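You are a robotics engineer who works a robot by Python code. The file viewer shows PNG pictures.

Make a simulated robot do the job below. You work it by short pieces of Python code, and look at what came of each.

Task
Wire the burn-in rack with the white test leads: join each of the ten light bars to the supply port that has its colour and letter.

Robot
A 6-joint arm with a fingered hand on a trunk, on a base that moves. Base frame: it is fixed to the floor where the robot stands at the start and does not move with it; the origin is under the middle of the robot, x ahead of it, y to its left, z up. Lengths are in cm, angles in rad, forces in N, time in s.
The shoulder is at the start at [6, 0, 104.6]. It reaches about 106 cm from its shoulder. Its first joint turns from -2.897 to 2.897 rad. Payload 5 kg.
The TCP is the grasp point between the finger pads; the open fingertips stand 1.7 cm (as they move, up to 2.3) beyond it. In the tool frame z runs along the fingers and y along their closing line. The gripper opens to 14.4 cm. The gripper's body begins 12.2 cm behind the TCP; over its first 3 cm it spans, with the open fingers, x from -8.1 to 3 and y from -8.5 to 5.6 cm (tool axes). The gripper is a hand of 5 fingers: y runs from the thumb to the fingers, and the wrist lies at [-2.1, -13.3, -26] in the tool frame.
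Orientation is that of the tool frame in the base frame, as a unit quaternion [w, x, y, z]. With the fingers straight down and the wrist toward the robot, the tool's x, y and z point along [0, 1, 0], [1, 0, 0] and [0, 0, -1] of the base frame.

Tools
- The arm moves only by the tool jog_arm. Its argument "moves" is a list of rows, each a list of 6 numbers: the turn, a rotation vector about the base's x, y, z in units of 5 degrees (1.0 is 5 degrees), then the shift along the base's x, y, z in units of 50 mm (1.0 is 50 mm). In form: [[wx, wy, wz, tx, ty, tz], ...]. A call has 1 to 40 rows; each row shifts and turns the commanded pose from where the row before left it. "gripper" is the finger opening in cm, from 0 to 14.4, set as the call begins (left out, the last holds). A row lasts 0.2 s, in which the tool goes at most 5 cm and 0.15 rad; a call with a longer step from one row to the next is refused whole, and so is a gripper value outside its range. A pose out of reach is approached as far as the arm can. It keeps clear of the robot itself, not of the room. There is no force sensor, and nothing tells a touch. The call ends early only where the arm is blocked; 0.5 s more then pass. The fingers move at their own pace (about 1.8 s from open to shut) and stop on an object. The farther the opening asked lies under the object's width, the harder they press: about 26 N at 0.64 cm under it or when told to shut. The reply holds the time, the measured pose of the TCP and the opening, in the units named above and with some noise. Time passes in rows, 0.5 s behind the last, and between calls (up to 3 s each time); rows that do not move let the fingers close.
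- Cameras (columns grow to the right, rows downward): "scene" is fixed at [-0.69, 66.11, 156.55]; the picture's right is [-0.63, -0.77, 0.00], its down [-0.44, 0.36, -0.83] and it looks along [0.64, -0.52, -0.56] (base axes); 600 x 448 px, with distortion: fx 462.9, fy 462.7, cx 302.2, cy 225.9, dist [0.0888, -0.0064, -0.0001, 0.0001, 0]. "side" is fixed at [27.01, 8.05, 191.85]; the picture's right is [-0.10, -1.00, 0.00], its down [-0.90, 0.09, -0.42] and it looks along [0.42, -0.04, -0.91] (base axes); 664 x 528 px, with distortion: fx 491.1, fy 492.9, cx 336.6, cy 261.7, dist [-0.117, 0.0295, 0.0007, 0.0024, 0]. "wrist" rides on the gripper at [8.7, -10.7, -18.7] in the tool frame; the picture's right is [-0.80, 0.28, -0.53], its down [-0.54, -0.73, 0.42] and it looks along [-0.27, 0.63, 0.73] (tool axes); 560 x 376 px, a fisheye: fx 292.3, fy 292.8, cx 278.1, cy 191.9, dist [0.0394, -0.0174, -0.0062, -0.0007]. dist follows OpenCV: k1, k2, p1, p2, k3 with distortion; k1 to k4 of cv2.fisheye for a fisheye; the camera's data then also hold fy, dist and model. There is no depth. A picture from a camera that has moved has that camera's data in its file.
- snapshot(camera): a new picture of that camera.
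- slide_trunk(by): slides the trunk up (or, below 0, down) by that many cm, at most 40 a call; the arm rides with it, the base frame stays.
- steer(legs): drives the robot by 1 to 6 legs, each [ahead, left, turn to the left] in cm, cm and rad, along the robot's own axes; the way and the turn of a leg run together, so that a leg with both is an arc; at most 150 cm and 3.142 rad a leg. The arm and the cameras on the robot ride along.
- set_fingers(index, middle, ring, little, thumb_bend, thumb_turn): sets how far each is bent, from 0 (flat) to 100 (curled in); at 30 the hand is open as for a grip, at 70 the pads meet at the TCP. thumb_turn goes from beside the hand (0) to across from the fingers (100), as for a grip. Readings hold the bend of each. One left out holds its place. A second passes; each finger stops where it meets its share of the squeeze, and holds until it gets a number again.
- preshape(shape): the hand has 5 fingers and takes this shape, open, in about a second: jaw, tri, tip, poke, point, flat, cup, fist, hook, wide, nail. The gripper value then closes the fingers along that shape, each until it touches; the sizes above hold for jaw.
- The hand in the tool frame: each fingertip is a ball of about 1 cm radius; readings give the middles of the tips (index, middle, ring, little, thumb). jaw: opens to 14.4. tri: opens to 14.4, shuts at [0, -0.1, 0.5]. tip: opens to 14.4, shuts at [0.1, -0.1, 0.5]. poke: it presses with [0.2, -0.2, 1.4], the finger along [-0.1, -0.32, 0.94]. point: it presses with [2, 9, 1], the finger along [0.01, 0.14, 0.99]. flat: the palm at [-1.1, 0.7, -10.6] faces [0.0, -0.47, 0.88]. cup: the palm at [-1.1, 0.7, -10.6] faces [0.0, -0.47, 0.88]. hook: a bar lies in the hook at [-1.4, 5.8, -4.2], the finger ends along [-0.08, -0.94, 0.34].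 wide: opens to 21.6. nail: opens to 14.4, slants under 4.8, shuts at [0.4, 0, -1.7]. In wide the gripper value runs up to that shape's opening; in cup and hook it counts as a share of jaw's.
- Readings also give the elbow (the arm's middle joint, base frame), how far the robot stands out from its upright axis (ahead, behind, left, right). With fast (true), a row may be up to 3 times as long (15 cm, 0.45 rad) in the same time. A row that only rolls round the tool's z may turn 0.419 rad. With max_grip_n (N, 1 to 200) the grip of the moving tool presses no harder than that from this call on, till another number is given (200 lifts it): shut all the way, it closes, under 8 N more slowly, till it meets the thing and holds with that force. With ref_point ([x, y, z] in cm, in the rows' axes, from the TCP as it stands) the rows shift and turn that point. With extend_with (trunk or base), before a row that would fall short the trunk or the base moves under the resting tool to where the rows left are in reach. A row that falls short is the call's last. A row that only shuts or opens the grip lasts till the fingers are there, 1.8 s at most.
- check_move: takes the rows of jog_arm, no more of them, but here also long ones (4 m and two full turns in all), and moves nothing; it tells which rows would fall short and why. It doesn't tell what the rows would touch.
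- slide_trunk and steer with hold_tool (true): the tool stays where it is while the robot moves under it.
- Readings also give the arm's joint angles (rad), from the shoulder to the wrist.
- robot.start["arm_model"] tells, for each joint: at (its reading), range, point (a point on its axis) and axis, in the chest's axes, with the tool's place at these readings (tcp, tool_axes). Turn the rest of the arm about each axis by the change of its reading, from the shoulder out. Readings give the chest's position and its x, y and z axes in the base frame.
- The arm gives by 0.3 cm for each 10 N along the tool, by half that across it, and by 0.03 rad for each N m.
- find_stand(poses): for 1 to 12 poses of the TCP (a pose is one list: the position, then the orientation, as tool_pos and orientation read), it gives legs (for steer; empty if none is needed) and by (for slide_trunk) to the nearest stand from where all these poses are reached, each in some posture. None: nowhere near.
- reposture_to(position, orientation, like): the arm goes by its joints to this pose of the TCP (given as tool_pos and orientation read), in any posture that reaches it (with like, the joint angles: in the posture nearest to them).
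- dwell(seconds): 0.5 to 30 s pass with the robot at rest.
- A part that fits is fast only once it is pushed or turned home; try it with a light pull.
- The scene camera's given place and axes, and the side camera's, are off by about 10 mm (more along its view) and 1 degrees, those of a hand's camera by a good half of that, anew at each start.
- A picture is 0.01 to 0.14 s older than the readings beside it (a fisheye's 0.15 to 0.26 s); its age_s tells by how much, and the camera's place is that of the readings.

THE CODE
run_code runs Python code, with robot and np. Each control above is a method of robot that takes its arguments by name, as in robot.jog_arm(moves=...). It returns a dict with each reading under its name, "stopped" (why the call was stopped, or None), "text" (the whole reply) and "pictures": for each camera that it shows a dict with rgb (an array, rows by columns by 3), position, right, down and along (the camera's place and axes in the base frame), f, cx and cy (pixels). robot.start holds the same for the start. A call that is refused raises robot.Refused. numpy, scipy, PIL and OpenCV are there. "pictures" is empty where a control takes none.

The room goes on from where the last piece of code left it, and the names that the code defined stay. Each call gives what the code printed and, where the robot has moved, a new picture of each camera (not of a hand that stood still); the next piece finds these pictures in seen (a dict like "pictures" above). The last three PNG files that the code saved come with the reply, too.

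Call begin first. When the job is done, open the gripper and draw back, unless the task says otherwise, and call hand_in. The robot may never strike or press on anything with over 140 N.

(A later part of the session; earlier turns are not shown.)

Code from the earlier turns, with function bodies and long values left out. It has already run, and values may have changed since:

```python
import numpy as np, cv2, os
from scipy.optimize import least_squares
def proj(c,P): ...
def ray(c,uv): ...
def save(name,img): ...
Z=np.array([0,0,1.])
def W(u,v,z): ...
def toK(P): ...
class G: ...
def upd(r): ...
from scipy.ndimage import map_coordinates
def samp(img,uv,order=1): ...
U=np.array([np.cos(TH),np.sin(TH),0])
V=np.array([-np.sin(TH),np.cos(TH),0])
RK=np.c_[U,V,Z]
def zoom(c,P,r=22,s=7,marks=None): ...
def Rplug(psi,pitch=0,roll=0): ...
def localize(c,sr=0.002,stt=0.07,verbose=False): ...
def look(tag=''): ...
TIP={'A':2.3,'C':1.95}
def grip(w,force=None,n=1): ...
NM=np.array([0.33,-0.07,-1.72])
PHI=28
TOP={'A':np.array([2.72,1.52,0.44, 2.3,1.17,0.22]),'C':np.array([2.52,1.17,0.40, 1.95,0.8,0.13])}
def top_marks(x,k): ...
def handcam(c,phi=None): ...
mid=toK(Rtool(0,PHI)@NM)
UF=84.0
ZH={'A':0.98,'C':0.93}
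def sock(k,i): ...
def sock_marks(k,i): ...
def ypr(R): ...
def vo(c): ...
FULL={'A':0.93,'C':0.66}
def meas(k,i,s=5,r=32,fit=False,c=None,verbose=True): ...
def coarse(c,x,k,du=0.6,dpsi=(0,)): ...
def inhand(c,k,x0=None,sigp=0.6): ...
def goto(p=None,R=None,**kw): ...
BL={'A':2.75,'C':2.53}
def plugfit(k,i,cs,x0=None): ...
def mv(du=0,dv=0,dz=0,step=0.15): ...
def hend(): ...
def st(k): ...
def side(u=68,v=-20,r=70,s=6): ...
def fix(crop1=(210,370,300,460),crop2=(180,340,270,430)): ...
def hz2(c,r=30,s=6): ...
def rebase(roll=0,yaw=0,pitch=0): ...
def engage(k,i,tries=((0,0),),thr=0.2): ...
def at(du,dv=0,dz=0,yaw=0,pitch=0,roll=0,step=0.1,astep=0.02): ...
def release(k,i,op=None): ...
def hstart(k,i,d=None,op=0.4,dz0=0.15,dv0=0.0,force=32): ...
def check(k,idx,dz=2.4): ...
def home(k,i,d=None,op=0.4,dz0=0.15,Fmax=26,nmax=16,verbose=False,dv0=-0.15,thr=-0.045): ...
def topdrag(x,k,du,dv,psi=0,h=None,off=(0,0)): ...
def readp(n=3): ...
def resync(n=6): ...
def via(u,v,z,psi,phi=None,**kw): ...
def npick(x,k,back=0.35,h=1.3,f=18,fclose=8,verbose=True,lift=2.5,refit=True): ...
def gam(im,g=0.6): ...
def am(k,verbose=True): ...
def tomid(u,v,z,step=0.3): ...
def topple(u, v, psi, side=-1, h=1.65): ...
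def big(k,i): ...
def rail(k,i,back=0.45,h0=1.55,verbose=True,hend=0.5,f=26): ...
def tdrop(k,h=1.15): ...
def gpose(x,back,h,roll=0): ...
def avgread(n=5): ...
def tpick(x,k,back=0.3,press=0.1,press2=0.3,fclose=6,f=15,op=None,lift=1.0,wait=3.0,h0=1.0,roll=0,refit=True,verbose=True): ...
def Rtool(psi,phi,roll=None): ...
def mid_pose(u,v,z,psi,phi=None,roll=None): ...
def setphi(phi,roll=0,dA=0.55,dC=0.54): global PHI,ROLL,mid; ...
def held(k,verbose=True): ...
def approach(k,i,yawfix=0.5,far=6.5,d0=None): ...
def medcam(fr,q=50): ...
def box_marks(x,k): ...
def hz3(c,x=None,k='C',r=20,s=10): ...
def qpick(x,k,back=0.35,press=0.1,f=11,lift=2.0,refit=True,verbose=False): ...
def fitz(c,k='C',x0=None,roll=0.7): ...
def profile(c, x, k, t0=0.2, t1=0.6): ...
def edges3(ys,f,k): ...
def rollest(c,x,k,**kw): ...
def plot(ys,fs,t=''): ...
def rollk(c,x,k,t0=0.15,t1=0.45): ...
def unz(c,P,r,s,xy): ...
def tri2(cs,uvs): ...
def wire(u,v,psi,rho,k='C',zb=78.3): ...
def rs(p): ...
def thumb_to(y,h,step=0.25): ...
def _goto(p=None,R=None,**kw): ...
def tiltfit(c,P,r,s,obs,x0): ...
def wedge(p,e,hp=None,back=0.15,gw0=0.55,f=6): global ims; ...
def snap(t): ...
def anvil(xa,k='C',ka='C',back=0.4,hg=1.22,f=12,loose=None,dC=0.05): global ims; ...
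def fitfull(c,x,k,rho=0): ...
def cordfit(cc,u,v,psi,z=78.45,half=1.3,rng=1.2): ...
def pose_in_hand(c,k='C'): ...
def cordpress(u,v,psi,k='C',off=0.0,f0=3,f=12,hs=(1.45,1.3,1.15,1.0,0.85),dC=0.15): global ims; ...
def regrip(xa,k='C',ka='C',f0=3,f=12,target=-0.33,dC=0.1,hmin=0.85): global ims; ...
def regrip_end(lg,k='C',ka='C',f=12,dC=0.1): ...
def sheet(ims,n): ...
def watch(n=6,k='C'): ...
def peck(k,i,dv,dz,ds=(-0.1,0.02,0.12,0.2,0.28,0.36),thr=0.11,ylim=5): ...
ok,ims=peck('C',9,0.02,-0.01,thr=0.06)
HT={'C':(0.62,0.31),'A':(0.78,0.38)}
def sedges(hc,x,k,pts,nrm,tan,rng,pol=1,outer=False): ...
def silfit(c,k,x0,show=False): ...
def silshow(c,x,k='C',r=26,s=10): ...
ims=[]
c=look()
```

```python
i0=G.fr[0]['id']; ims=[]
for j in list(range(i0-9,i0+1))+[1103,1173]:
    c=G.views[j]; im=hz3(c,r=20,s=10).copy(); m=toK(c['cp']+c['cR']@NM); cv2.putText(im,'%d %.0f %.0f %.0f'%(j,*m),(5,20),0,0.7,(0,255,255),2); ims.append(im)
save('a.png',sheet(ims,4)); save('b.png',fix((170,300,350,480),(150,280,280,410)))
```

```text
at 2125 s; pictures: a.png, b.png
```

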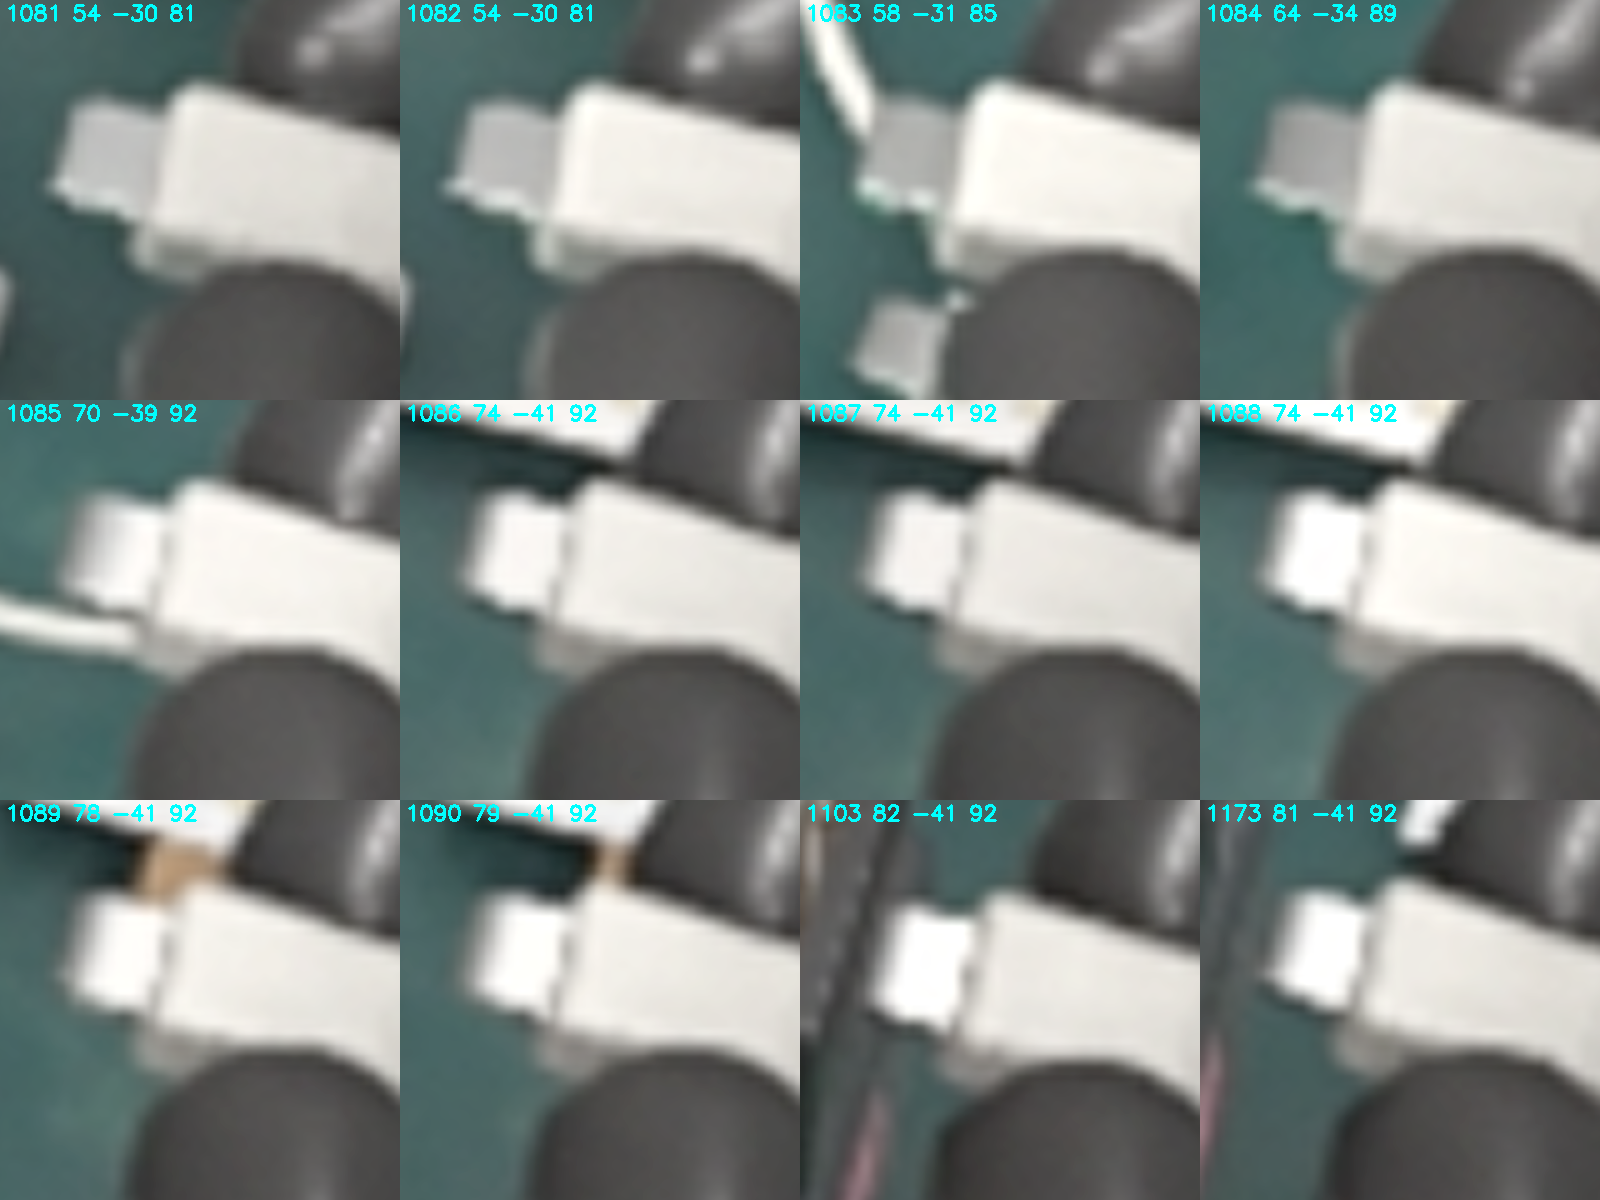

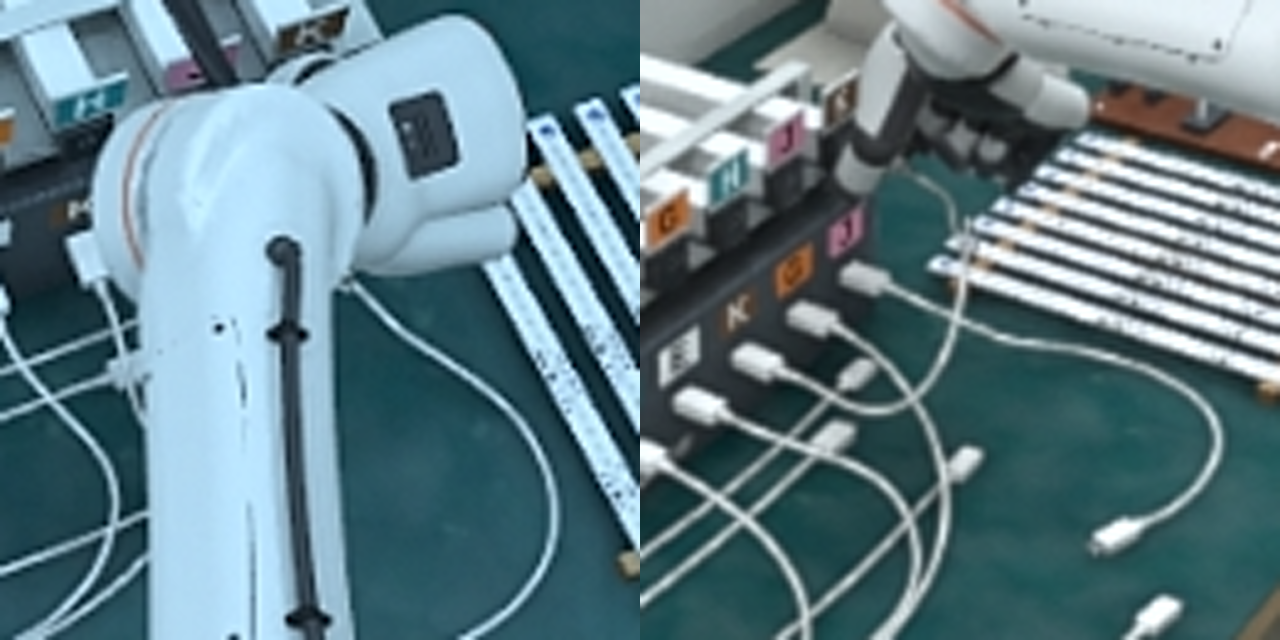

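```python
def ref_init(c,k,x):
    hc=handcam(c); R=Rplug(x[3],0,0); p=W(*x[:3]); w,h=HT[k]; L=TOP[k][0]/2
    poly=np.array([(L+0.38,-0.6,0),(L+0.12,-w-0.2,h),(-0.4,-w-0.12,h),(-0.4,w-0.35,h),(L-0.55,w-0.25,h),(L-0.35,w+0.2,-h),(L+0.2,w+0.25,-h),(L+0.38,0.65,0)])
    uv=proj(hc,p+poly@R.T); o=np.round(uv.mean(0)).astype(int)-24; S=4
    m=np.zeros((48*S,48*S),np.uint8); cv2.fillPoly(m,[np.round((uv-o+0.5)*S-0.5).astype(np.int32)],255)
    G.ref=dict(o=o,S=S,m=m,x=np.array(x,float),k=k,Wm=np.eye(2,3,dtype=np.float32)); G.ref['t']=patch(c)
def patch(c):
    o,S=G.ref['o'],G.ref['S']; a=c['rgb'][o[1]:o[1]+48,o[0]:o[0]+48,0].astype(np.float32); return cv2.resize(np.sqrt(a),None,fx=S,fy=S,interpolation=cv2.INTER_CUBIC)
def track(c):
    r=G.ref; k=r['k']; a=patch(c); t=r['t']; ys,xs=np.nonzero(r['m'][::2,::2]); P=np.c_[xs,ys]*2.0; tv=t[ys*2,xs*2]; ctr=P.mean(0); best=None
    def f(p):
        co,si=np.cos(p[2]),np.sin(p[2]); Q=(P-ctr)@np.array([[co,si],[-si,co]])+ctr+p[:2]; return p[3]*map_coordinates(a,[Q[:,1],Q[:,0]],order=1,mode='nearest')+p[4]-tv
    for p0 in (r.get('p',np.array([0,0,0,1,0.])),np.array([0,0,0,1,0.])):
        s=least_squares(f,p0,loss='cauchy',f_scale=0.5,x_scale=[1,1,0.02,0.1,1],diff_step=None)
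        if best is None or s.cost<best.cost: best=s
    p=best.x; r['p']=p; hc=handcam(c); x=r['x']; ax=Rplug(x[3])[:,0]; pts=np.array([W(*x[:3]),W(*x[:3])+TIP[k]*ax]); uv=(proj(hc,pts)-r['o']+0.5)*r['S']-0.5
    co,si=np.cos(p[2]),np.sin(p[2]); q=((uv-ctr)@np.array([[co,si],[-si,co]])+ctr+p[:2]+0.5)/r['S']-0.5+r['o']; d=ray(hc,q); X=toK(hc['position']+d*((x[2]-hc['position'][2])/d[:,2])[:,None])
    yaw=np.degrees(np.arctan2(X[1,1]-X[0,1],X[1,0]-X[0,0])); cen=X[1]-TIP[k]*np.array([np.cos(np.radians(yaw)),np.sin(np.radians(yaw)),0])
    return np.r_[cen,yaw,0,0],1.48*np.median(np.abs(best.fun))
def meas(k,i,s=5,r=32,fit=False,c=None,verbose=True):
    c=vo(c or look())
    if G.ref is not None and G.ref['k']==k:
        x,mad=track(c); n=30 if mad<0.9 else 0; R0=Rtool(0,PHI); pt=R0.T@W(*x[:3]); Rt=R0.T@Rplug(*x[3:6])
    else: x,n,mad,pt,Rt=inhand(c,k,G.xi)
    if n>=10: G.xi=x
    pw=c['Tp']+c['TR']@pt; Rw=c['TR']@Rt; tip=toK(pw+Rw[:,0]*TIP[k]); xw=np.r_[toK(pw),ypr(Rw)]; give=c['dev'][:3]
    if verbose: print(' cmd',(toK(c['cp']-G.p0)).round(2),'give',give.round(2),c['n'],'| gw',c['gw'],(x-np.r_[mid,0,0,0])[[0,1,3]].round(2),round(mad,2),'| tip',(tip-sock(k,i)).round(2))
    G.m=dict(c=c,x=x,pt=pt,Rt=Rt,tip=tip,xw=xw,n=n,give=give,depth=tip[0]-UF,off=tip-sock(k,i),mad=mad)
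    return zoom(c,W(*sock(k,i))-1.1*U,r,s,(top_marks(xw,k) if fit else [])+sock_marks(k,i))
c=G.views[1172]; y=silfit(c,'C',inhand(c,'C',G.xi)[0])[0]; y[0]+=0.1; ref_init(c,'C',y)
for j in (1103,1106,1107,1115,1116,1123,1124,1129,1130,1132,1133,1134,1135,1136,1143,1150,1170,1171,1172,1173):
    print(j,end=''); meas('C',9,c=G.views[j])
```

```text
1103 cmd [0.47 0.06 0.61] give [-0.05 -0.06  0.02] 109 | gw 0.66 [ 0.01  0.25 -1.02] 0.19 | tip [-0.04  0.18  0.46]
1106 cmd [0.02 0.07 0.46] give [ 0.05 -0.14  0.04] 112 | gw 0.72 [ 0.04  0.23 -2.19] 0.22 | tip [-0.36  0.04  0.32]
1107 cmd [0.06 0.14 0.45] give [ 0.02 -0.1   0.03] 113 | gw 0.72 [ 0.04  0.23 -2.17] 0.22 | tip [-0.36  0.16  0.3 ]
1115 cmd [-0.07  0.03  0.31] give [ 0.22 -0.02  0.01] 112 | gw 0.68 [ 0.03  0.2  -2.32] 0.18 | tip [-0.29  0.1   0.15]
1116 cmd [0.07 0.05 0.32] give [ 0.15 -0.08  0.01] 112 | gw 0.68 [ 0.06  0.2  -2.41] 0.17 | tip [-0.19  0.05  0.16]
1123 cmd [0.01 0.24 0.75] give [ 0.12 -0.07 -0.01] 105 | gw 0.68 [ 0.07  0.2  -2.4 ] 0.19 | tip [-0.27  0.25  0.57]
1124 cmd [0.16 0.29 0.76] give [ 0.06 -0.05  0.05] 111 | gw 0.64 [ 0.03  0.19 -0.34] 0.22 | tip [-0.21  0.37  0.64]
1129 cmd [-0.03  0.    0.16] give [ 0.08 -0.06  0.18] 113 | gw 0.65 [0.07 0.19 0.26] 0.2 | tip [-0.34  0.1   0.17]
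1130 cmd [ 0.01 -0.02  0.08] give [0.11 0.   0.15] 113 | gw 0.65 [0.07 0.19 0.25] 0.19 | tip [-0.28  0.14  0.06]
1132 cmd [ 0.28 -0.07  0.06] give [ 0.12 -0.02  0.08] 109 | gw 0.65 [ 0.06  0.19 -0.12] 0.13 | tip [-0.01  0.05 -0.02]
1133 cmd [ 0.38 -0.07  0.06] give [0.06 0.02 0.06] 112 | gw 0.65 [ 0.06  0.19 -1.65] 0.13 | tip [ 0.03  0.04 -0.05]
1134 cmd [ 0.46 -0.07  0.06] give [-0.01  0.02  0.06] 109 | gw 0.65 [ 0.06  0.19 -1.51] 0.15 | tip [ 0.03  0.04 -0.05]
1135 cmd [ 0.54 -0.07  0.06] give [-0.03  0.01  0.08] 107 | gw 0.65 [ 0.06  0.19 -1.38] 0.16 | tip [ 0.09  0.03 -0.03]
1136 cmd [ 0.62 -0.07  0.06] give [-0.04 -0.02  0.11] 110 | gw 0.65 [0.01 0.18 0.3 ] 0.16 | tip [0.12 0.06 0.01]
1143 cmd [0.32 0.16 0.04] give [ 0.1  -0.03  0.04] 110 | gw 0.7 [ 0.02  0.22 -2.01] 0.15 | tip [-0.03  0.24 -0.1 ]
1150 cmd [ 0.3  -0.19 -0.01] give [ 0.17 -0.13  0.06] 112 | gw 0.71 [ 0.01  0.2  -0.41] 0.14 | tip [ 0.   -0.18 -0.11]
1170 cmd [ 0.12  0.02 -0.01] give [ 0.24 -0.06  0.21] 109 | gw 0.62 [ 0.03  0.2  -1.87] 0.1 | tip [-0.09  0.06  0.03]
1171 cmd [ 0.2   0.02 -0.01] give [ 0.19 -0.08  0.18] 111 | gw 0.62 [ 0.02  0.2  -2.19] 0.09 | tip [-0.06  0.03 -0.  ]
1172 cmd [ 0.28  0.02 -0.01] give [ 0.15 -0.06  0.18] 109 | gw 0.62 [ 0.03  0.19 -2.7 ] 0.0 | tip [-0.02  0.02 -0.  ]
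1173 cmd [-0.52  0.02 -0.01] give [ 0.27 -0.05  0.15] 113 | gw 0.62 [ 0.03  0.19 -2.73] 0.21 | tip [-0.7   0.03 -0.03]
at 2125 s; pictures: none, as the robot has not moved
```

```python
def peck(k,i,dv,dz,ds=(-0.12,-0.02,0.08,0.16,0.24,0.32,0.4),thr=0.08,ylim=5,lag=0.24):
    cur=toK(G.cp-G.p0)
    if cur[0]>-0.3: mv(-0.4-cur[0],0,0,0.12)          # straight out first
    at(-0.42,dv,dz); ims=[]
    for du in (-0.34,-0.3,-0.27,-0.25):
        at(du,dv,dz); meas(k,i,verbose=False); e=G.m['off'][1:]-np.array([dv,dz])
        if G.m['n']<10: print('lost'); return None,ims
        G.p0=G.p0-RK@np.r_[0.6*(G.m['depth']-du),0.6*e]
        if np.abs(e).max()<0.03 and du>-0.33: break
    x0=G.m['x'].copy(); log=[]; dd=[]; g0=G.m['give'][0]
    for d in ds:
        at(d,dv,dz); im=meas(k,i,verbose=False); dx=G.m['x']-x0; o=G.m['off']; dd.append(o[0])
        log.append('%.2f:(%.2f %.2f %.2f y%.1f g%.2f)'%(d,o[0],o[1],o[2],dx[3],G.m['give'][0]-g0))
        ok=len(dd)>1 and (min(dd[-2:])>thr or dd[-1]>thr+0.06)
        if ok or abs(dx[3])>ylim or d-o[0]>lag or G.m['n']<10: break
        if o[0]<-0.08:                                   # still free: keep correcting the aim
            e=o[1:]-np.array([dv,dz]); G.p0=G.p0-RK@np.r_[0,0.5*e]
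    print('peck',round(dv,2),round(dz,2),'hand',(x0-np.r_[mid,0,0,0])[[0,1,3]].round(2),' '.join(log))
    if ok: G.p0=G.p0+dv*V+dz*Z; G.x0=x0
    return ok,[gam(im)]
def scan(k,i,pts,**kw):
    ims=[]
    for dv,dz in pts:
        ok,im=peck(k,i,dv,dz,**kw); ims+=im
        if ok or ok is None: break
    return ok,ims
ok,ims=scan('C',9,[(0.08,0.06),(0.05,-0.08),(0.13,0.0),(0.12,0.14),(-0.02,-0.17)])
print(ok); save('a.png',sheet(ims,5))
```

```text
peck 0.08 0.06 hand [ 0.06  0.19 -2.15] -0.12:(-0.20 0.04 0.05 y-0.0 g-0.08) -0.02:(-0.10 0.04 -0.06 y-0.2 g-0.04) 0.08:(-0.06 0.05 -0.02 y0.2 g-0.11) 0.16:(0.04 0.07 -0.00 y1.1 g-0.07) 0.24:(0.04 0.06 0.00 y1.1 g-0.15) 0.32:(0.04 0.07 0.00 y1.1 g-0.23)
peck 0.05 -0.08 hand [ 0.04  0.19 -1.98] -0.12:(-0.14 0.05 -0.09 y-0.7 g-0.01) -0.02:(-0.05 0.06 -0.08 y-0.3 g-0.00) 0.08:(-0.02 0.06 -0.04 y0.3 g-0.06) 0.16:(0.06 0.03 -0.05 y0.2 g-0.06) 0.24:(0.10 0.04 -0.09 y0.2 g-0.10) 0.32:(0.11 0.06 -0.04 y1.3 g-0.13)
True
at 2138 s; pictures: scene, wrist, side, a.png
```

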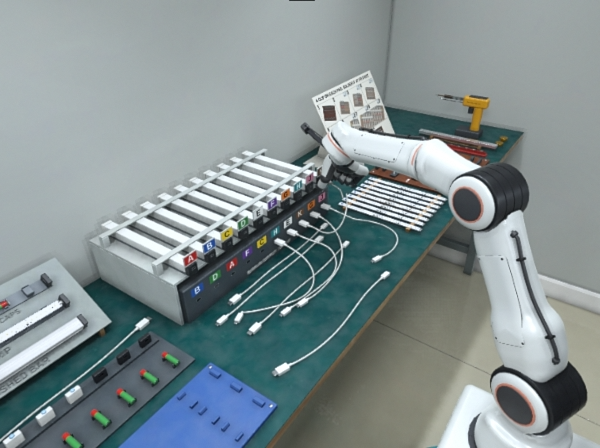

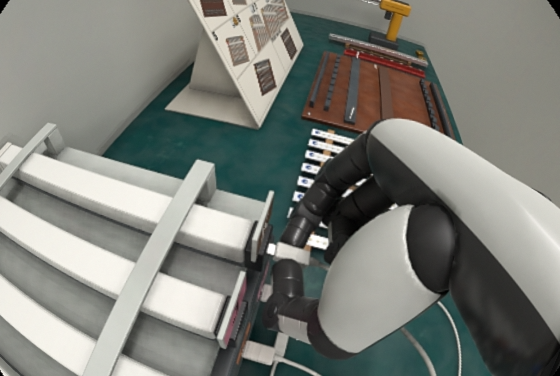

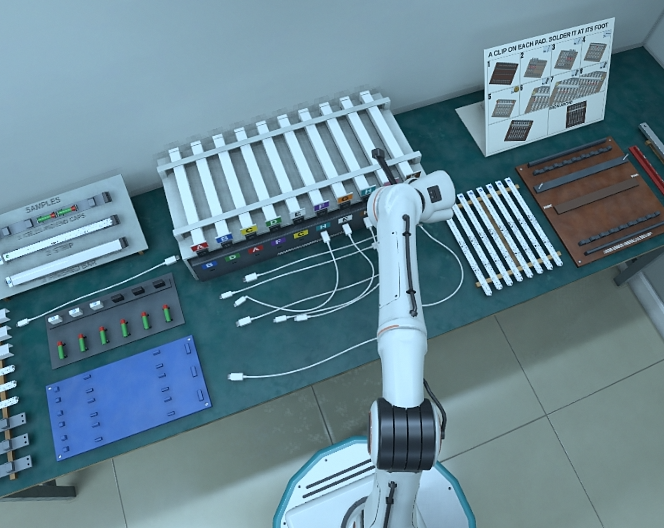

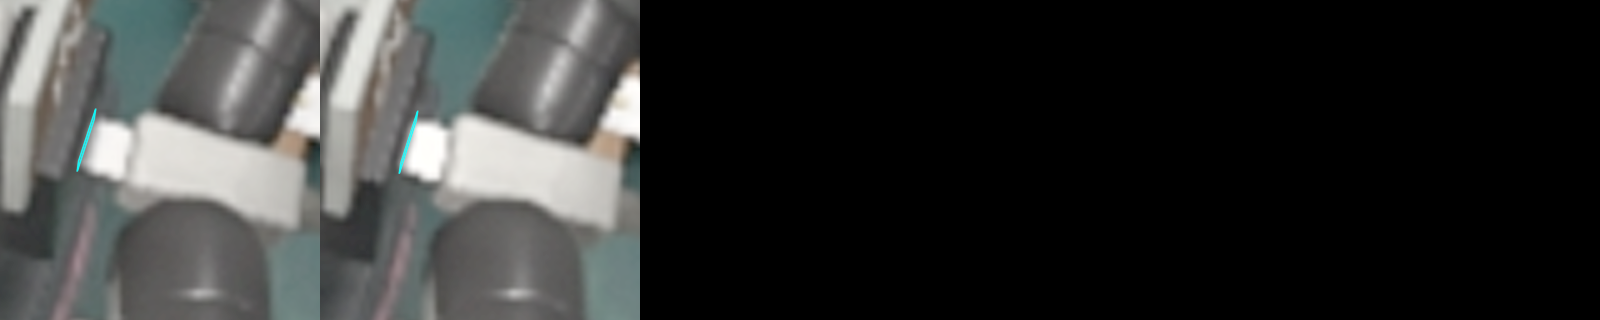

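```python
d=0.34
for pt_,rl in ((0,-2),(-3,-2),(-6,-2),(-9,-2)):
    at(d,0,0,pitch=pt_,roll=rl); print(pt_,end=''); meas('C',9)
    if G.m['depth']>0.2 or G.m['depth']<0.04 or G.m['n']<10: break
save('a.png',sheet(big('C',9),2))
```

```text
0 cmd [ 0.34 -0.08  0.  ] give [ 0.11 -0.19  0.12] 110 | gw 0.73 [-0.07  0.2  -0.64] 0.22 | tip [ 0.14  0.   -0.06]
-3 cmd [ 0.22 -0.08  0.07] give [ 0.12 -0.16  0.21] 100 | gw 0.74 [-0.02  0.2  -0.68] 0.24 | tip [0.17 0.03 0.03]
-6 cmd [ 0.1  -0.08  0.14] give [ 0.15 -0.15  0.14] 92 | gw 0.74 [-0.05  0.22 -3.27] 0.48 | tip [ 0.15 -0.02 -0.04]
-9 cmd [-0.01 -0.08  0.21] give [ 0.15 -0.17  0.13] 77 | gw 0.74 [-0.04  0.23 -4.53] 1.06 | tip [ 0.17 -0.06 -0.07]
at 2142 s; pictures: scene, wrist, side, a.png
```

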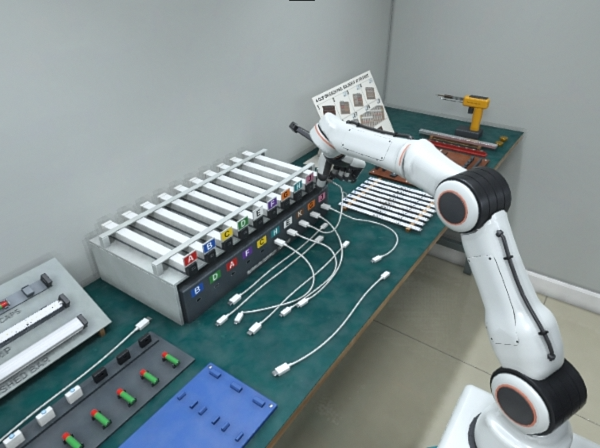

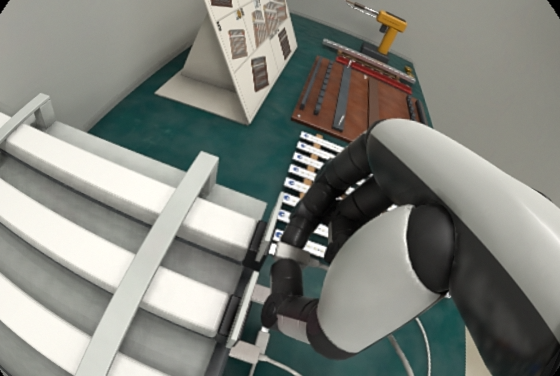

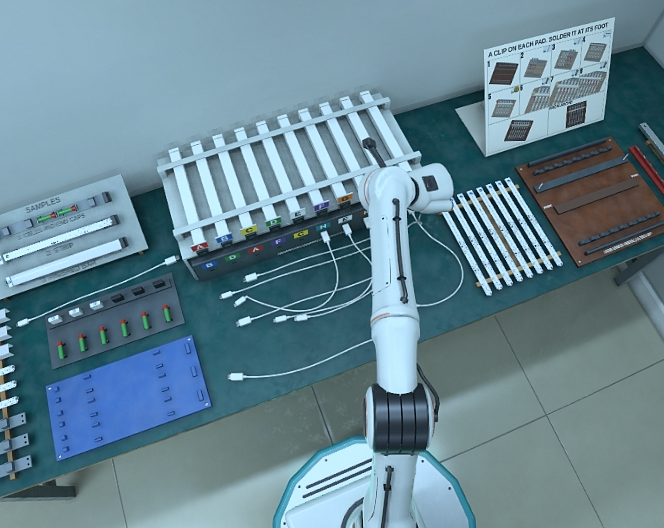

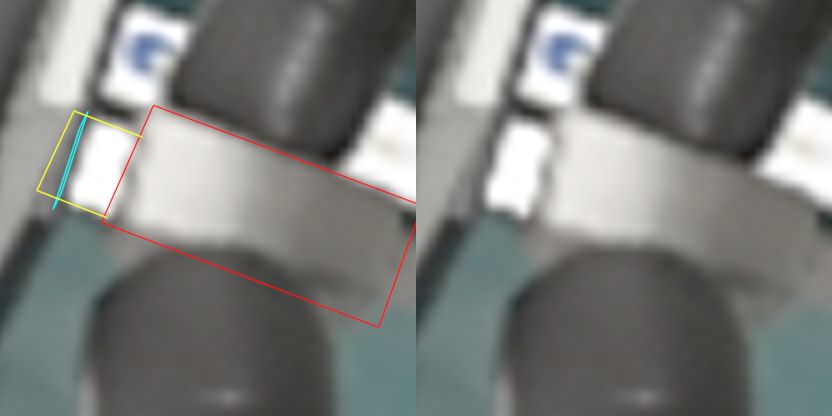

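```python
at(0.34,0,0,pitch=-1.5,roll=-2); meas('C',9); rebase(roll=-2,pitch=-1.5)
grip(0,18,2); meas('C',9); ims=[]
for d in (0.42,0.5,0.58,0.66,0.74):
    at(d,0,-0.4*(d-0.34)); ims.append(gam(meas('C',9)))
    if G.m['depth']>0.42 or G.m['n']<10 or abs(G.m['x'][3])>8 or d-G.m['depth']>0.5: break
save('a.png',sheet(ims,5)); save('b.png',sheet(big('C',9),2))
```

```text
cmd [ 0.28 -0.08  0.03] give [ 0.12 -0.14  0.18] 101 | gw 0.74 [-0.05  0.21 -3.04] 0.28 | tip [ 0.19 -0.01 -0.02]
 cmd [ 0.34  0.   -0.01] give [ 0.15 -0.16  0.19] 104 | gw 0.77 [-0.05  0.19 -1.49] 0.24 | tip [0.18 0.01 0.01]
 cmd [ 0.42  0.   -0.03] give [ 0.08 -0.13  0.22] 88 | gw 0.75 [-0.05  0.19 -1.57] 0.25 | tip [0.2  0.03 0.01]
 cmd [ 0.5   0.   -0.06] give [ 0.09 -0.19  0.17] 104 | gw 0.78 [-0.07  0.18 -1.62] 0.27 | tip [ 0.25 -0.04 -0.07]
 cmd [ 0.58 -0.   -0.1 ] give [ 0.05 -0.2   0.17] 105 | gw 0.82 [-0.07  0.16 -1.92] 0.28 | tip [ 0.29 -0.07 -0.09]
 cmd [ 0.66  0.   -0.13] give [-0.01 -0.21  0.24] 105 | gw 0.82 [-0.09  0.15 -1.14] 0.33 | tip [ 0.29 -0.07 -0.06]
 cmd [ 0.74  0.   -0.16] give [-0.03 -0.24  0.23] 105 | gw 0.82 [-0.11  0.15 -0.61] 0.36 | tip [ 0.33 -0.08 -0.1 ]
at 2147 s; pictures: scene, wrist, side, a.png, b.png
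```

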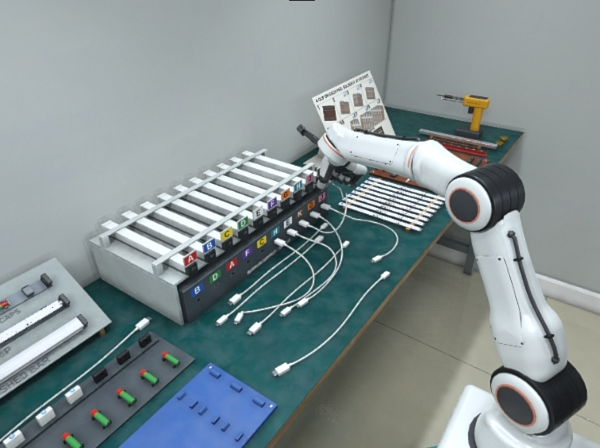

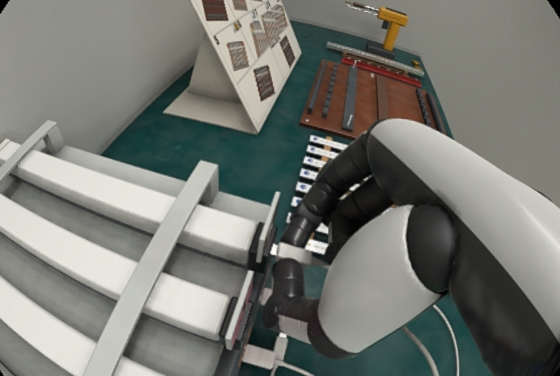

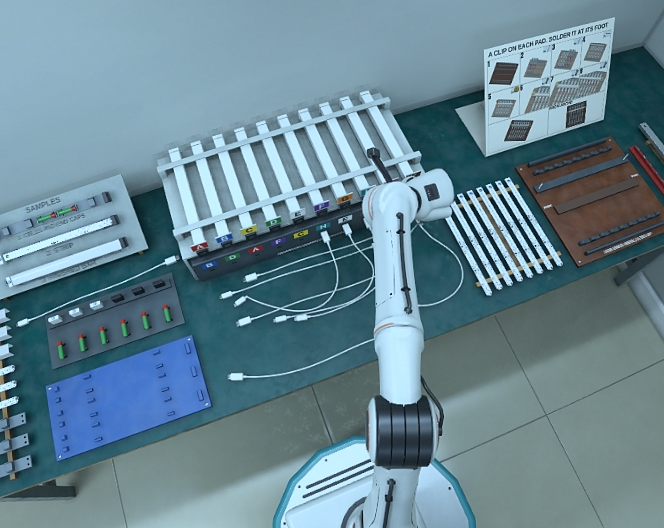

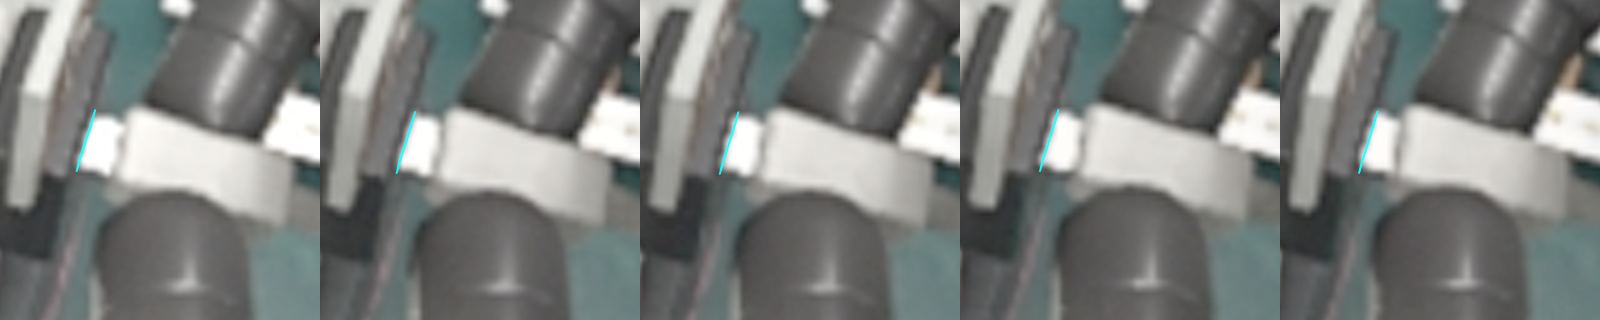

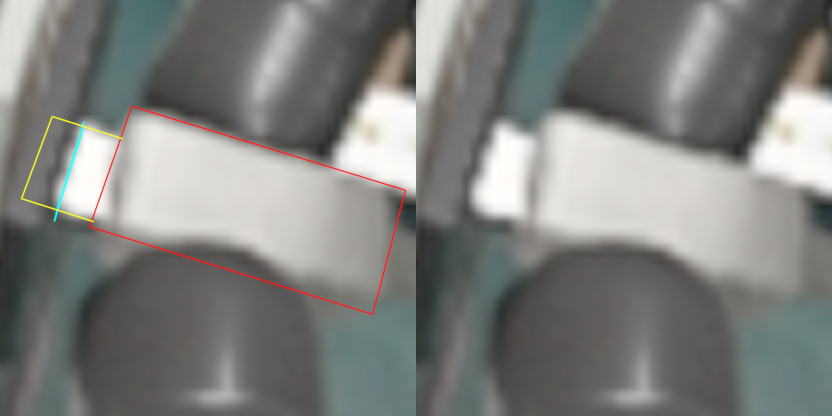

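```python
ims=[]
for d,dv,dz in ((0.8,0.06,-0.1),(0.84,0.08,-0.22),(0.9,0.0,-0.28),(0.96,0.08,-0.16),(1.02,0.12,-0.26),(1.08,0.04,-0.3)):
    at(d,dv,dz); ims.append(gam(meas('C',9)))
    if G.m['depth']>0.58 or G.m['n']<10 or abs(G.m['x'][3])>8 or d-G.m['depth']>0.6: break
save('a.png',sheet(ims,5)); save('b.png',sheet(big('C',9),2))
```

```text
cmd [ 0.8   0.06 -0.1 ] give [-0.06 -0.3   0.16] 103 | gw 0.83 [-0.11  0.15 -0.71] 0.39 | tip [ 0.36 -0.08 -0.11]
 cmd [ 0.84  0.08 -0.22] give [-0.09 -0.28  0.26] 105 | gw 0.83 [-0.18  0.13 -1.64] 0.4 | tip [ 0.3  -0.1  -0.12]
 cmd [ 0.9   0.   -0.28] give [-0.1  -0.2   0.29] 100 | gw 0.84 [-0.21  0.12 -2.01] 0.39 | tip [ 0.31 -0.12 -0.16]
 cmd [ 0.96  0.08 -0.16] give [-0.16 -0.28  0.16] 96 | gw 0.83 [-0.23  0.12 -1.72] 0.43 | tip [ 0.31 -0.11 -0.16]
at 2149 s; pictures: scene, wrist, side, a.png, b.png
```

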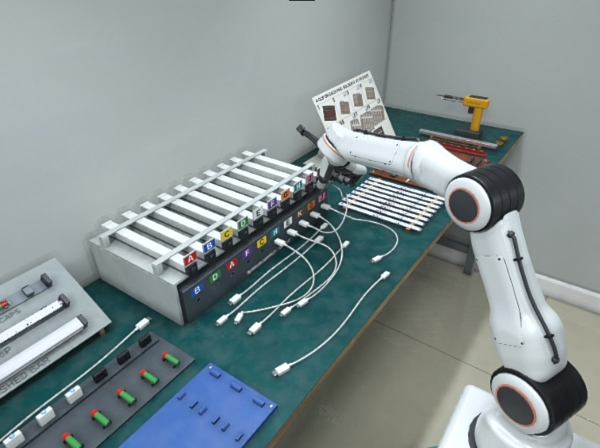

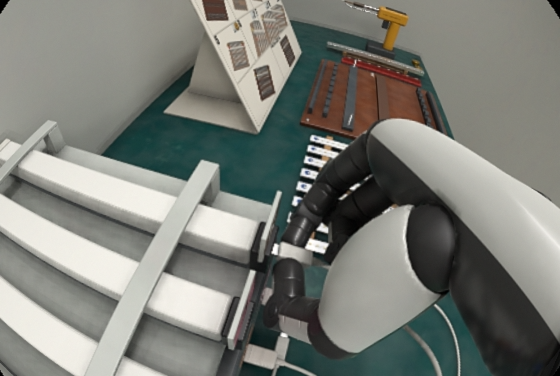

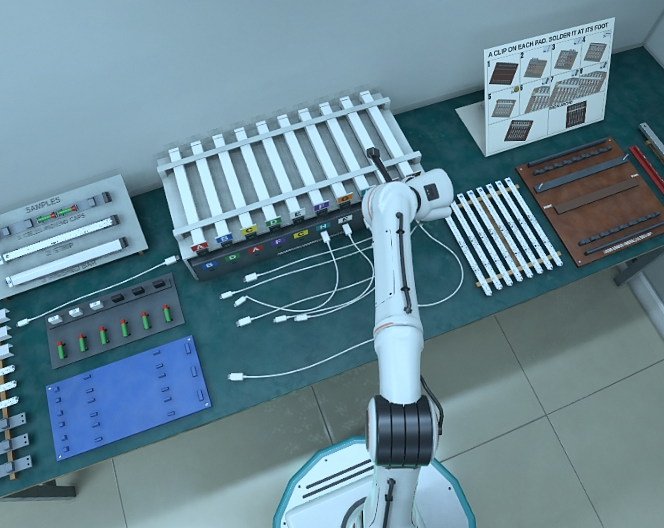

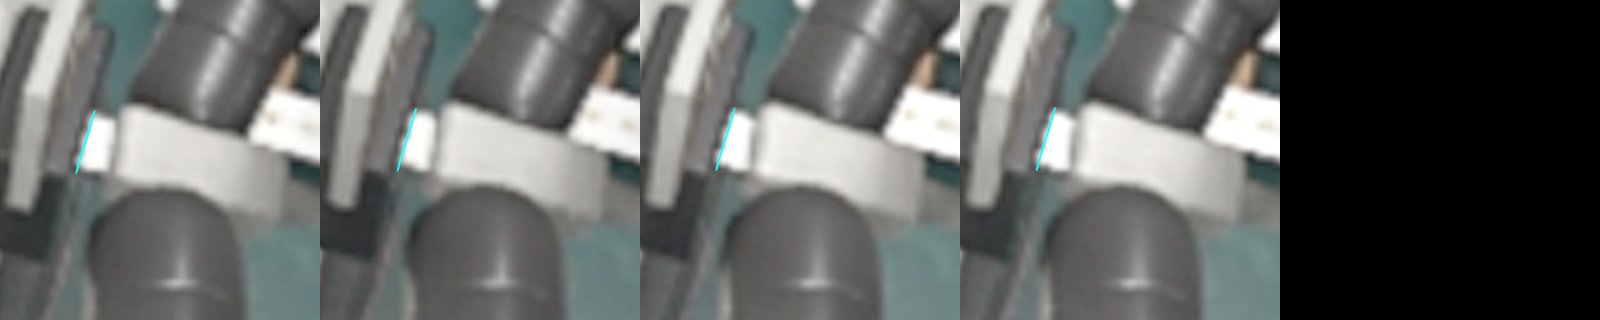

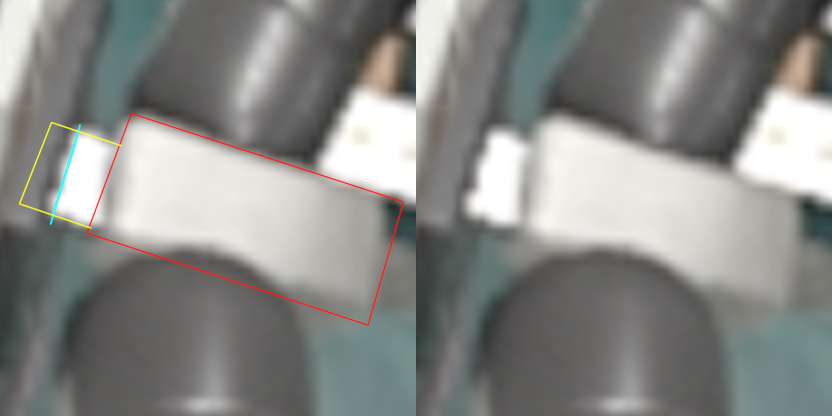

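```python
ims=[]
for d,dv,dz in ((0.86,0.08,-0.05),(0.86,0.08,0.07),(0.88,0.08,0.19),(0.9,0.08,0.31),(0.92,0.08,0.42)):
    at(d,dv,dz); ims.append(gam(meas('C',9)))
    if G.m['depth']>0.45 or G.m['n']<10 or abs(G.m['x'][3])>8 or G.m['depth']<0.24: break
save('a.png',sheet(ims,5)); save('b.png',sheet(big('C',9),2))
```

```text
cmd [ 0.86  0.08 -0.05] give [-0.06 -0.26  0.09] 102 | gw 0.79 [-0.23  0.12 -1.64] 0.38 | tip [ 0.3  -0.09 -0.12]
 cmd [0.86 0.08 0.07] give [-0.09 -0.24  0.01] 99 | gw 0.78 [-0.23  0.13 -1.93] 0.37 | tip [ 0.27 -0.07 -0.08]
 cmd [0.88 0.08 0.19] give [-0.1  -0.24  0.  ] 103 | gw 0.74 [-0.21  0.13 -0.06] 0.41 | tip [ 0.3  -0.01  0.03]
 cmd [0.9  0.08 0.31] give [ 0.   -0.18 -0.05] 101 | gw 0.75 [-0.2   0.14 -0.95] 0.39 | tip [0.44 0.04 0.09]
 cmd [0.92 0.08 0.42] give [-0.   -0.22 -0.1 ] 99 | gw 0.75 [-0.17  0.14  0.85] 0.39 | tip [0.5  0.06 0.15]
at 2153 s; pictures: scene, wrist, side, a.png, b.png
```

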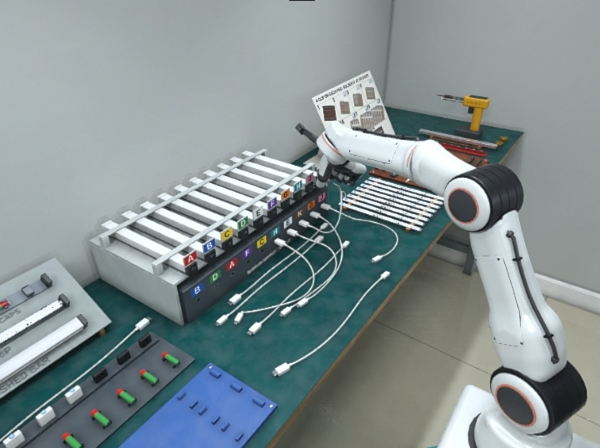

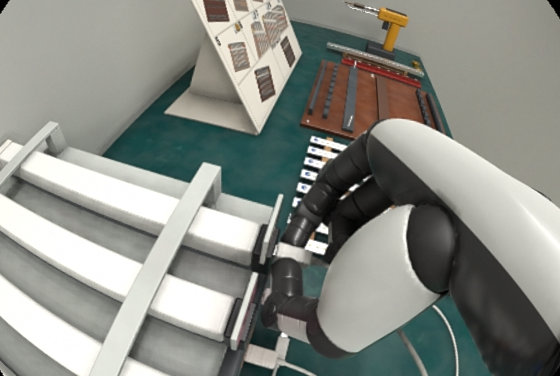

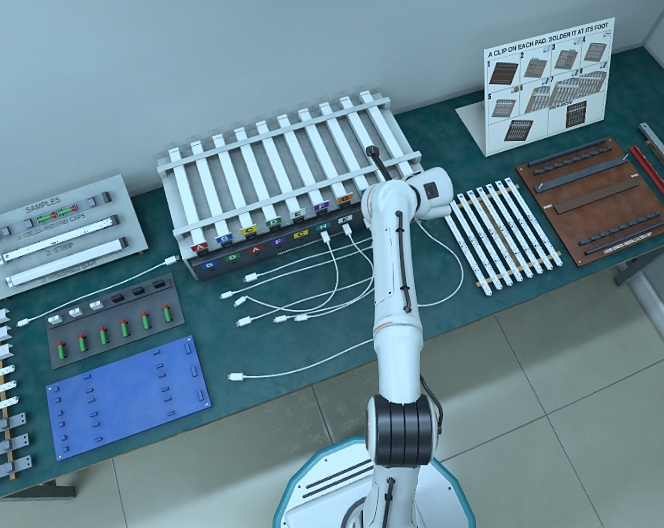

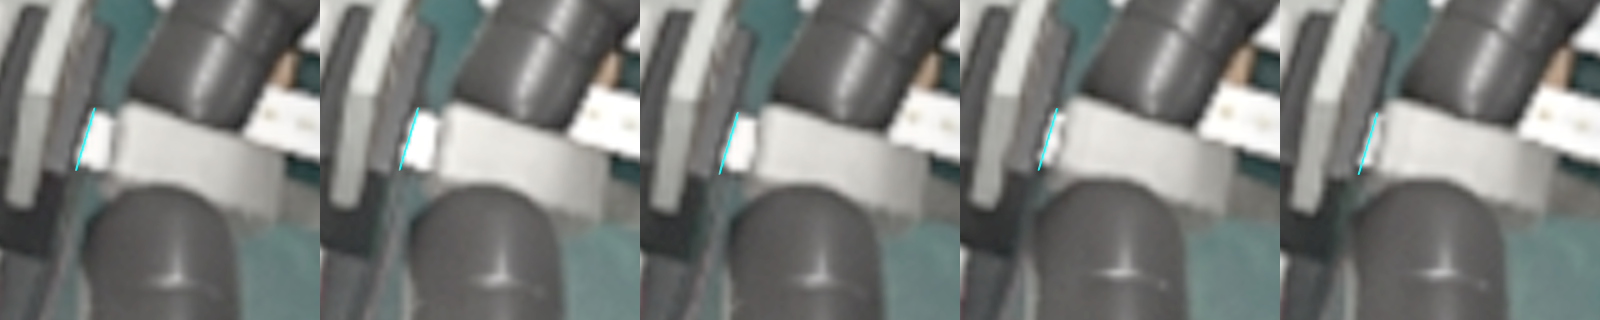

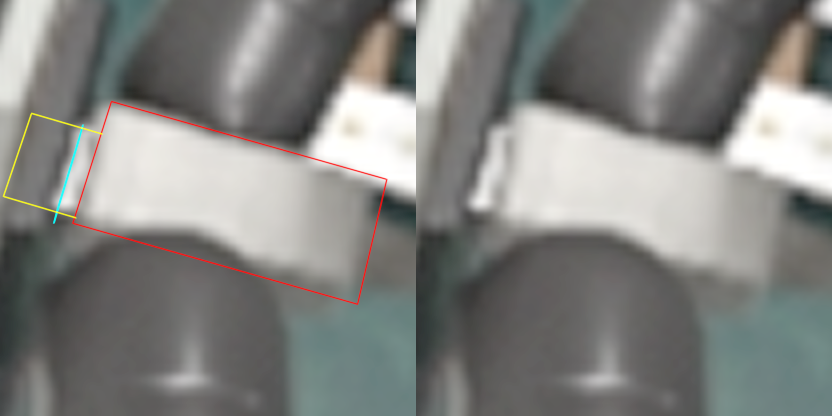

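```python
ims=[]
for d,dv,dz in ((1.0,0.08,0.45),(1.08,0.08,0.52),(1.16,0.08,0.48),(1.22,0.08,0.4)):
    at(d,dv,dz); ims.append(gam(meas('C',9)))
    if G.m['depth']>0.68 or G.m['n']<10 or abs(G.m['x'][3])>8 or G.m['give'][0]<-0.14: break
save('a.png',sheet(ims,5)); save('b.png',sheet(big('C',9),2))
```

```text
cmd [1.   0.08 0.45] give [-0.04 -0.21 -0.1 ] 102 | gw 0.75 [-0.16  0.14  1.05] 0.36 | tip [0.54 0.07 0.18]
 cmd [1.08 0.08 0.52] give [-0.11 -0.21 -0.11] 98 | gw 0.75 [-0.16  0.14  1.82] 0.37 | tip [0.56 0.1  0.23]
 cmd [1.16 0.08 0.48] give [-0.18 -0.21 -0.04] 101 | gw 0.75 [-0.16  0.14  2.68] 0.35 | tip [0.57 0.13 0.27]
at 2154 s; pictures: scene, wrist, side, a.png, b.png
```

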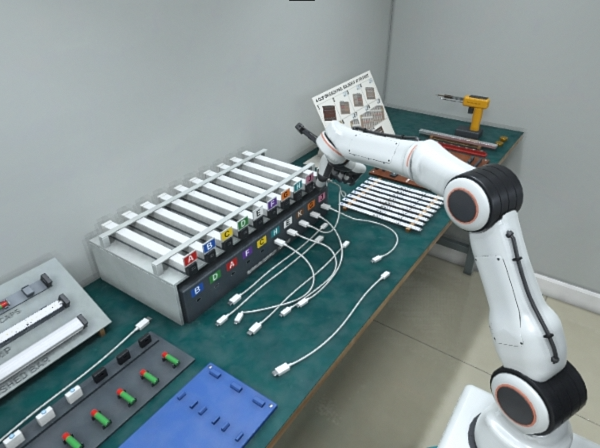

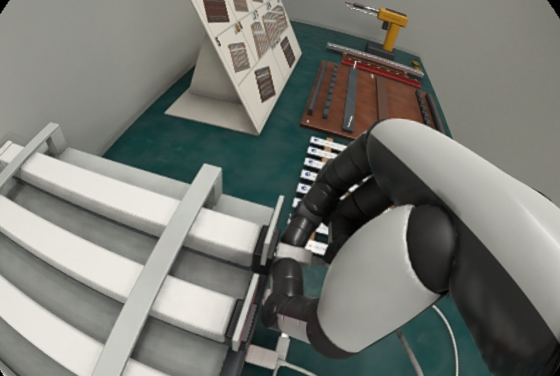

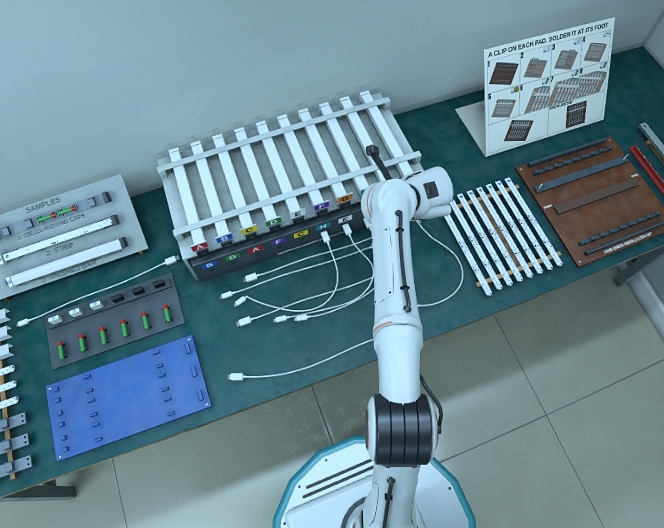

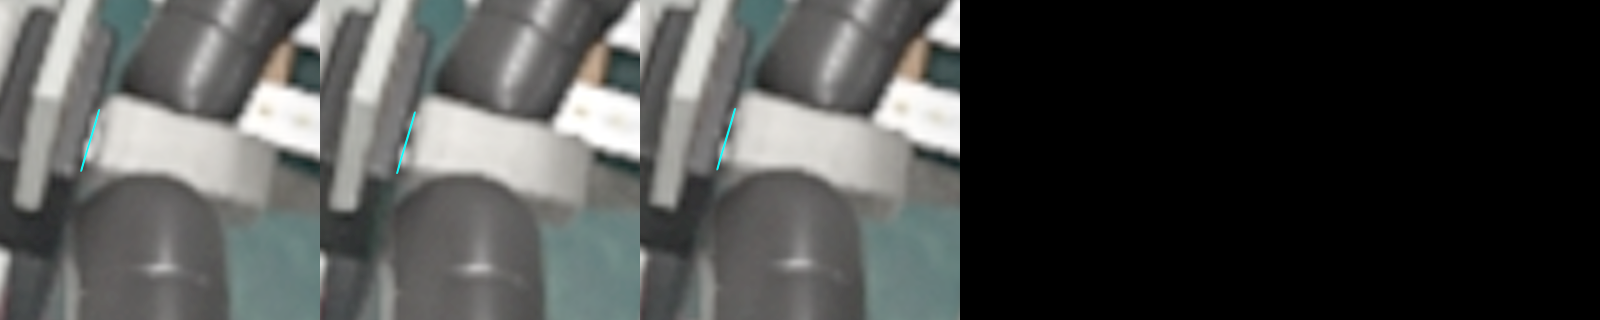

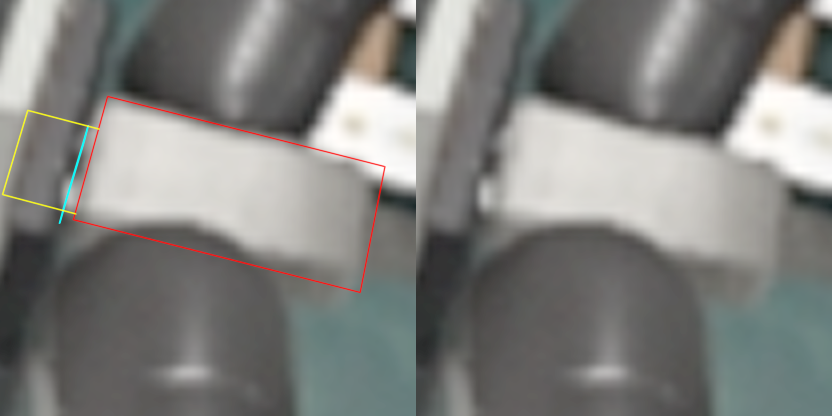

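```python
def release(k,i,op=None):
    dep=G.m['depth']; G.skip=(k,i); G.ref=None; grip(op or {'A':1.5,'C':1.75}[k],12,2); goto(G.cp-0.3*U,step=0.3,check=False,tol=1.2); goto(G.cp+1.9*Z-0.4*U,step=0.4,check=False); goto(G.cp+1.3*Z-2.0*U,Rtool(0,PHI),step=1,check=False); robot.dwell(seconds=0.5)
    G.done.add((k,i)); G.skip=None; c=localize(look()); x=np.r_[sock(k,i)-np.array([BL[k]/2+max(0,FULL[k]-dep),0,0]),0,0,0]
    y,d,n,mad=plugfit(k,i,[c],x0=coarse(c,x,k,0.36,(-6,-3,0,3,6))); G.d=d; print('released',k,i,d.round(2),n,mad,'loc',c['n']); return gam(zoom(c,W(*y[:3]),36,6,top_marks(y,k)[:1]+sock_marks(k,i)),0.8)
at(0.85,0.0,0.33); meas('C',9)
im=release('C',9)
ims=[im]
for dv,dz in ((-3.5,3.0),(-8,3.0)):
    s=sock('C',9); via(s[0]-4.5,s[1]+dv,s[2]+dz,0,step=2); robot.dwell(seconds=0.5); c=localize(look()); y,d,n,mad=plugfit('C',9,[c]); print(d.round(2),n,mad,c['n'])
    ims.append(gam(zoom(c,W(*s)-1.2*U,27,8),0.8))
save('a.png',sheet(ims,3))
```

```text
cmd [0.85 0.   0.33] give [ 0.12 -0.11  0.04] 101 | gw 0.75 [-0.17  0.13  1.43] 0.38 | tip [0.54 0.1  0.2 ]
released C 9 [-0.06  0.04 -0.01  0.15 -0.8   0.65] 41 0.2 loc 21
[-0.09  0.04 -0.    1.48  0.75  0.08] 36 0.14 16
[-0.06  0.   -0.01  0.84 -0.83  0.2 ] 45 0.15 13
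at 2163 s; pictures: scene, wrist, side, a.png
```

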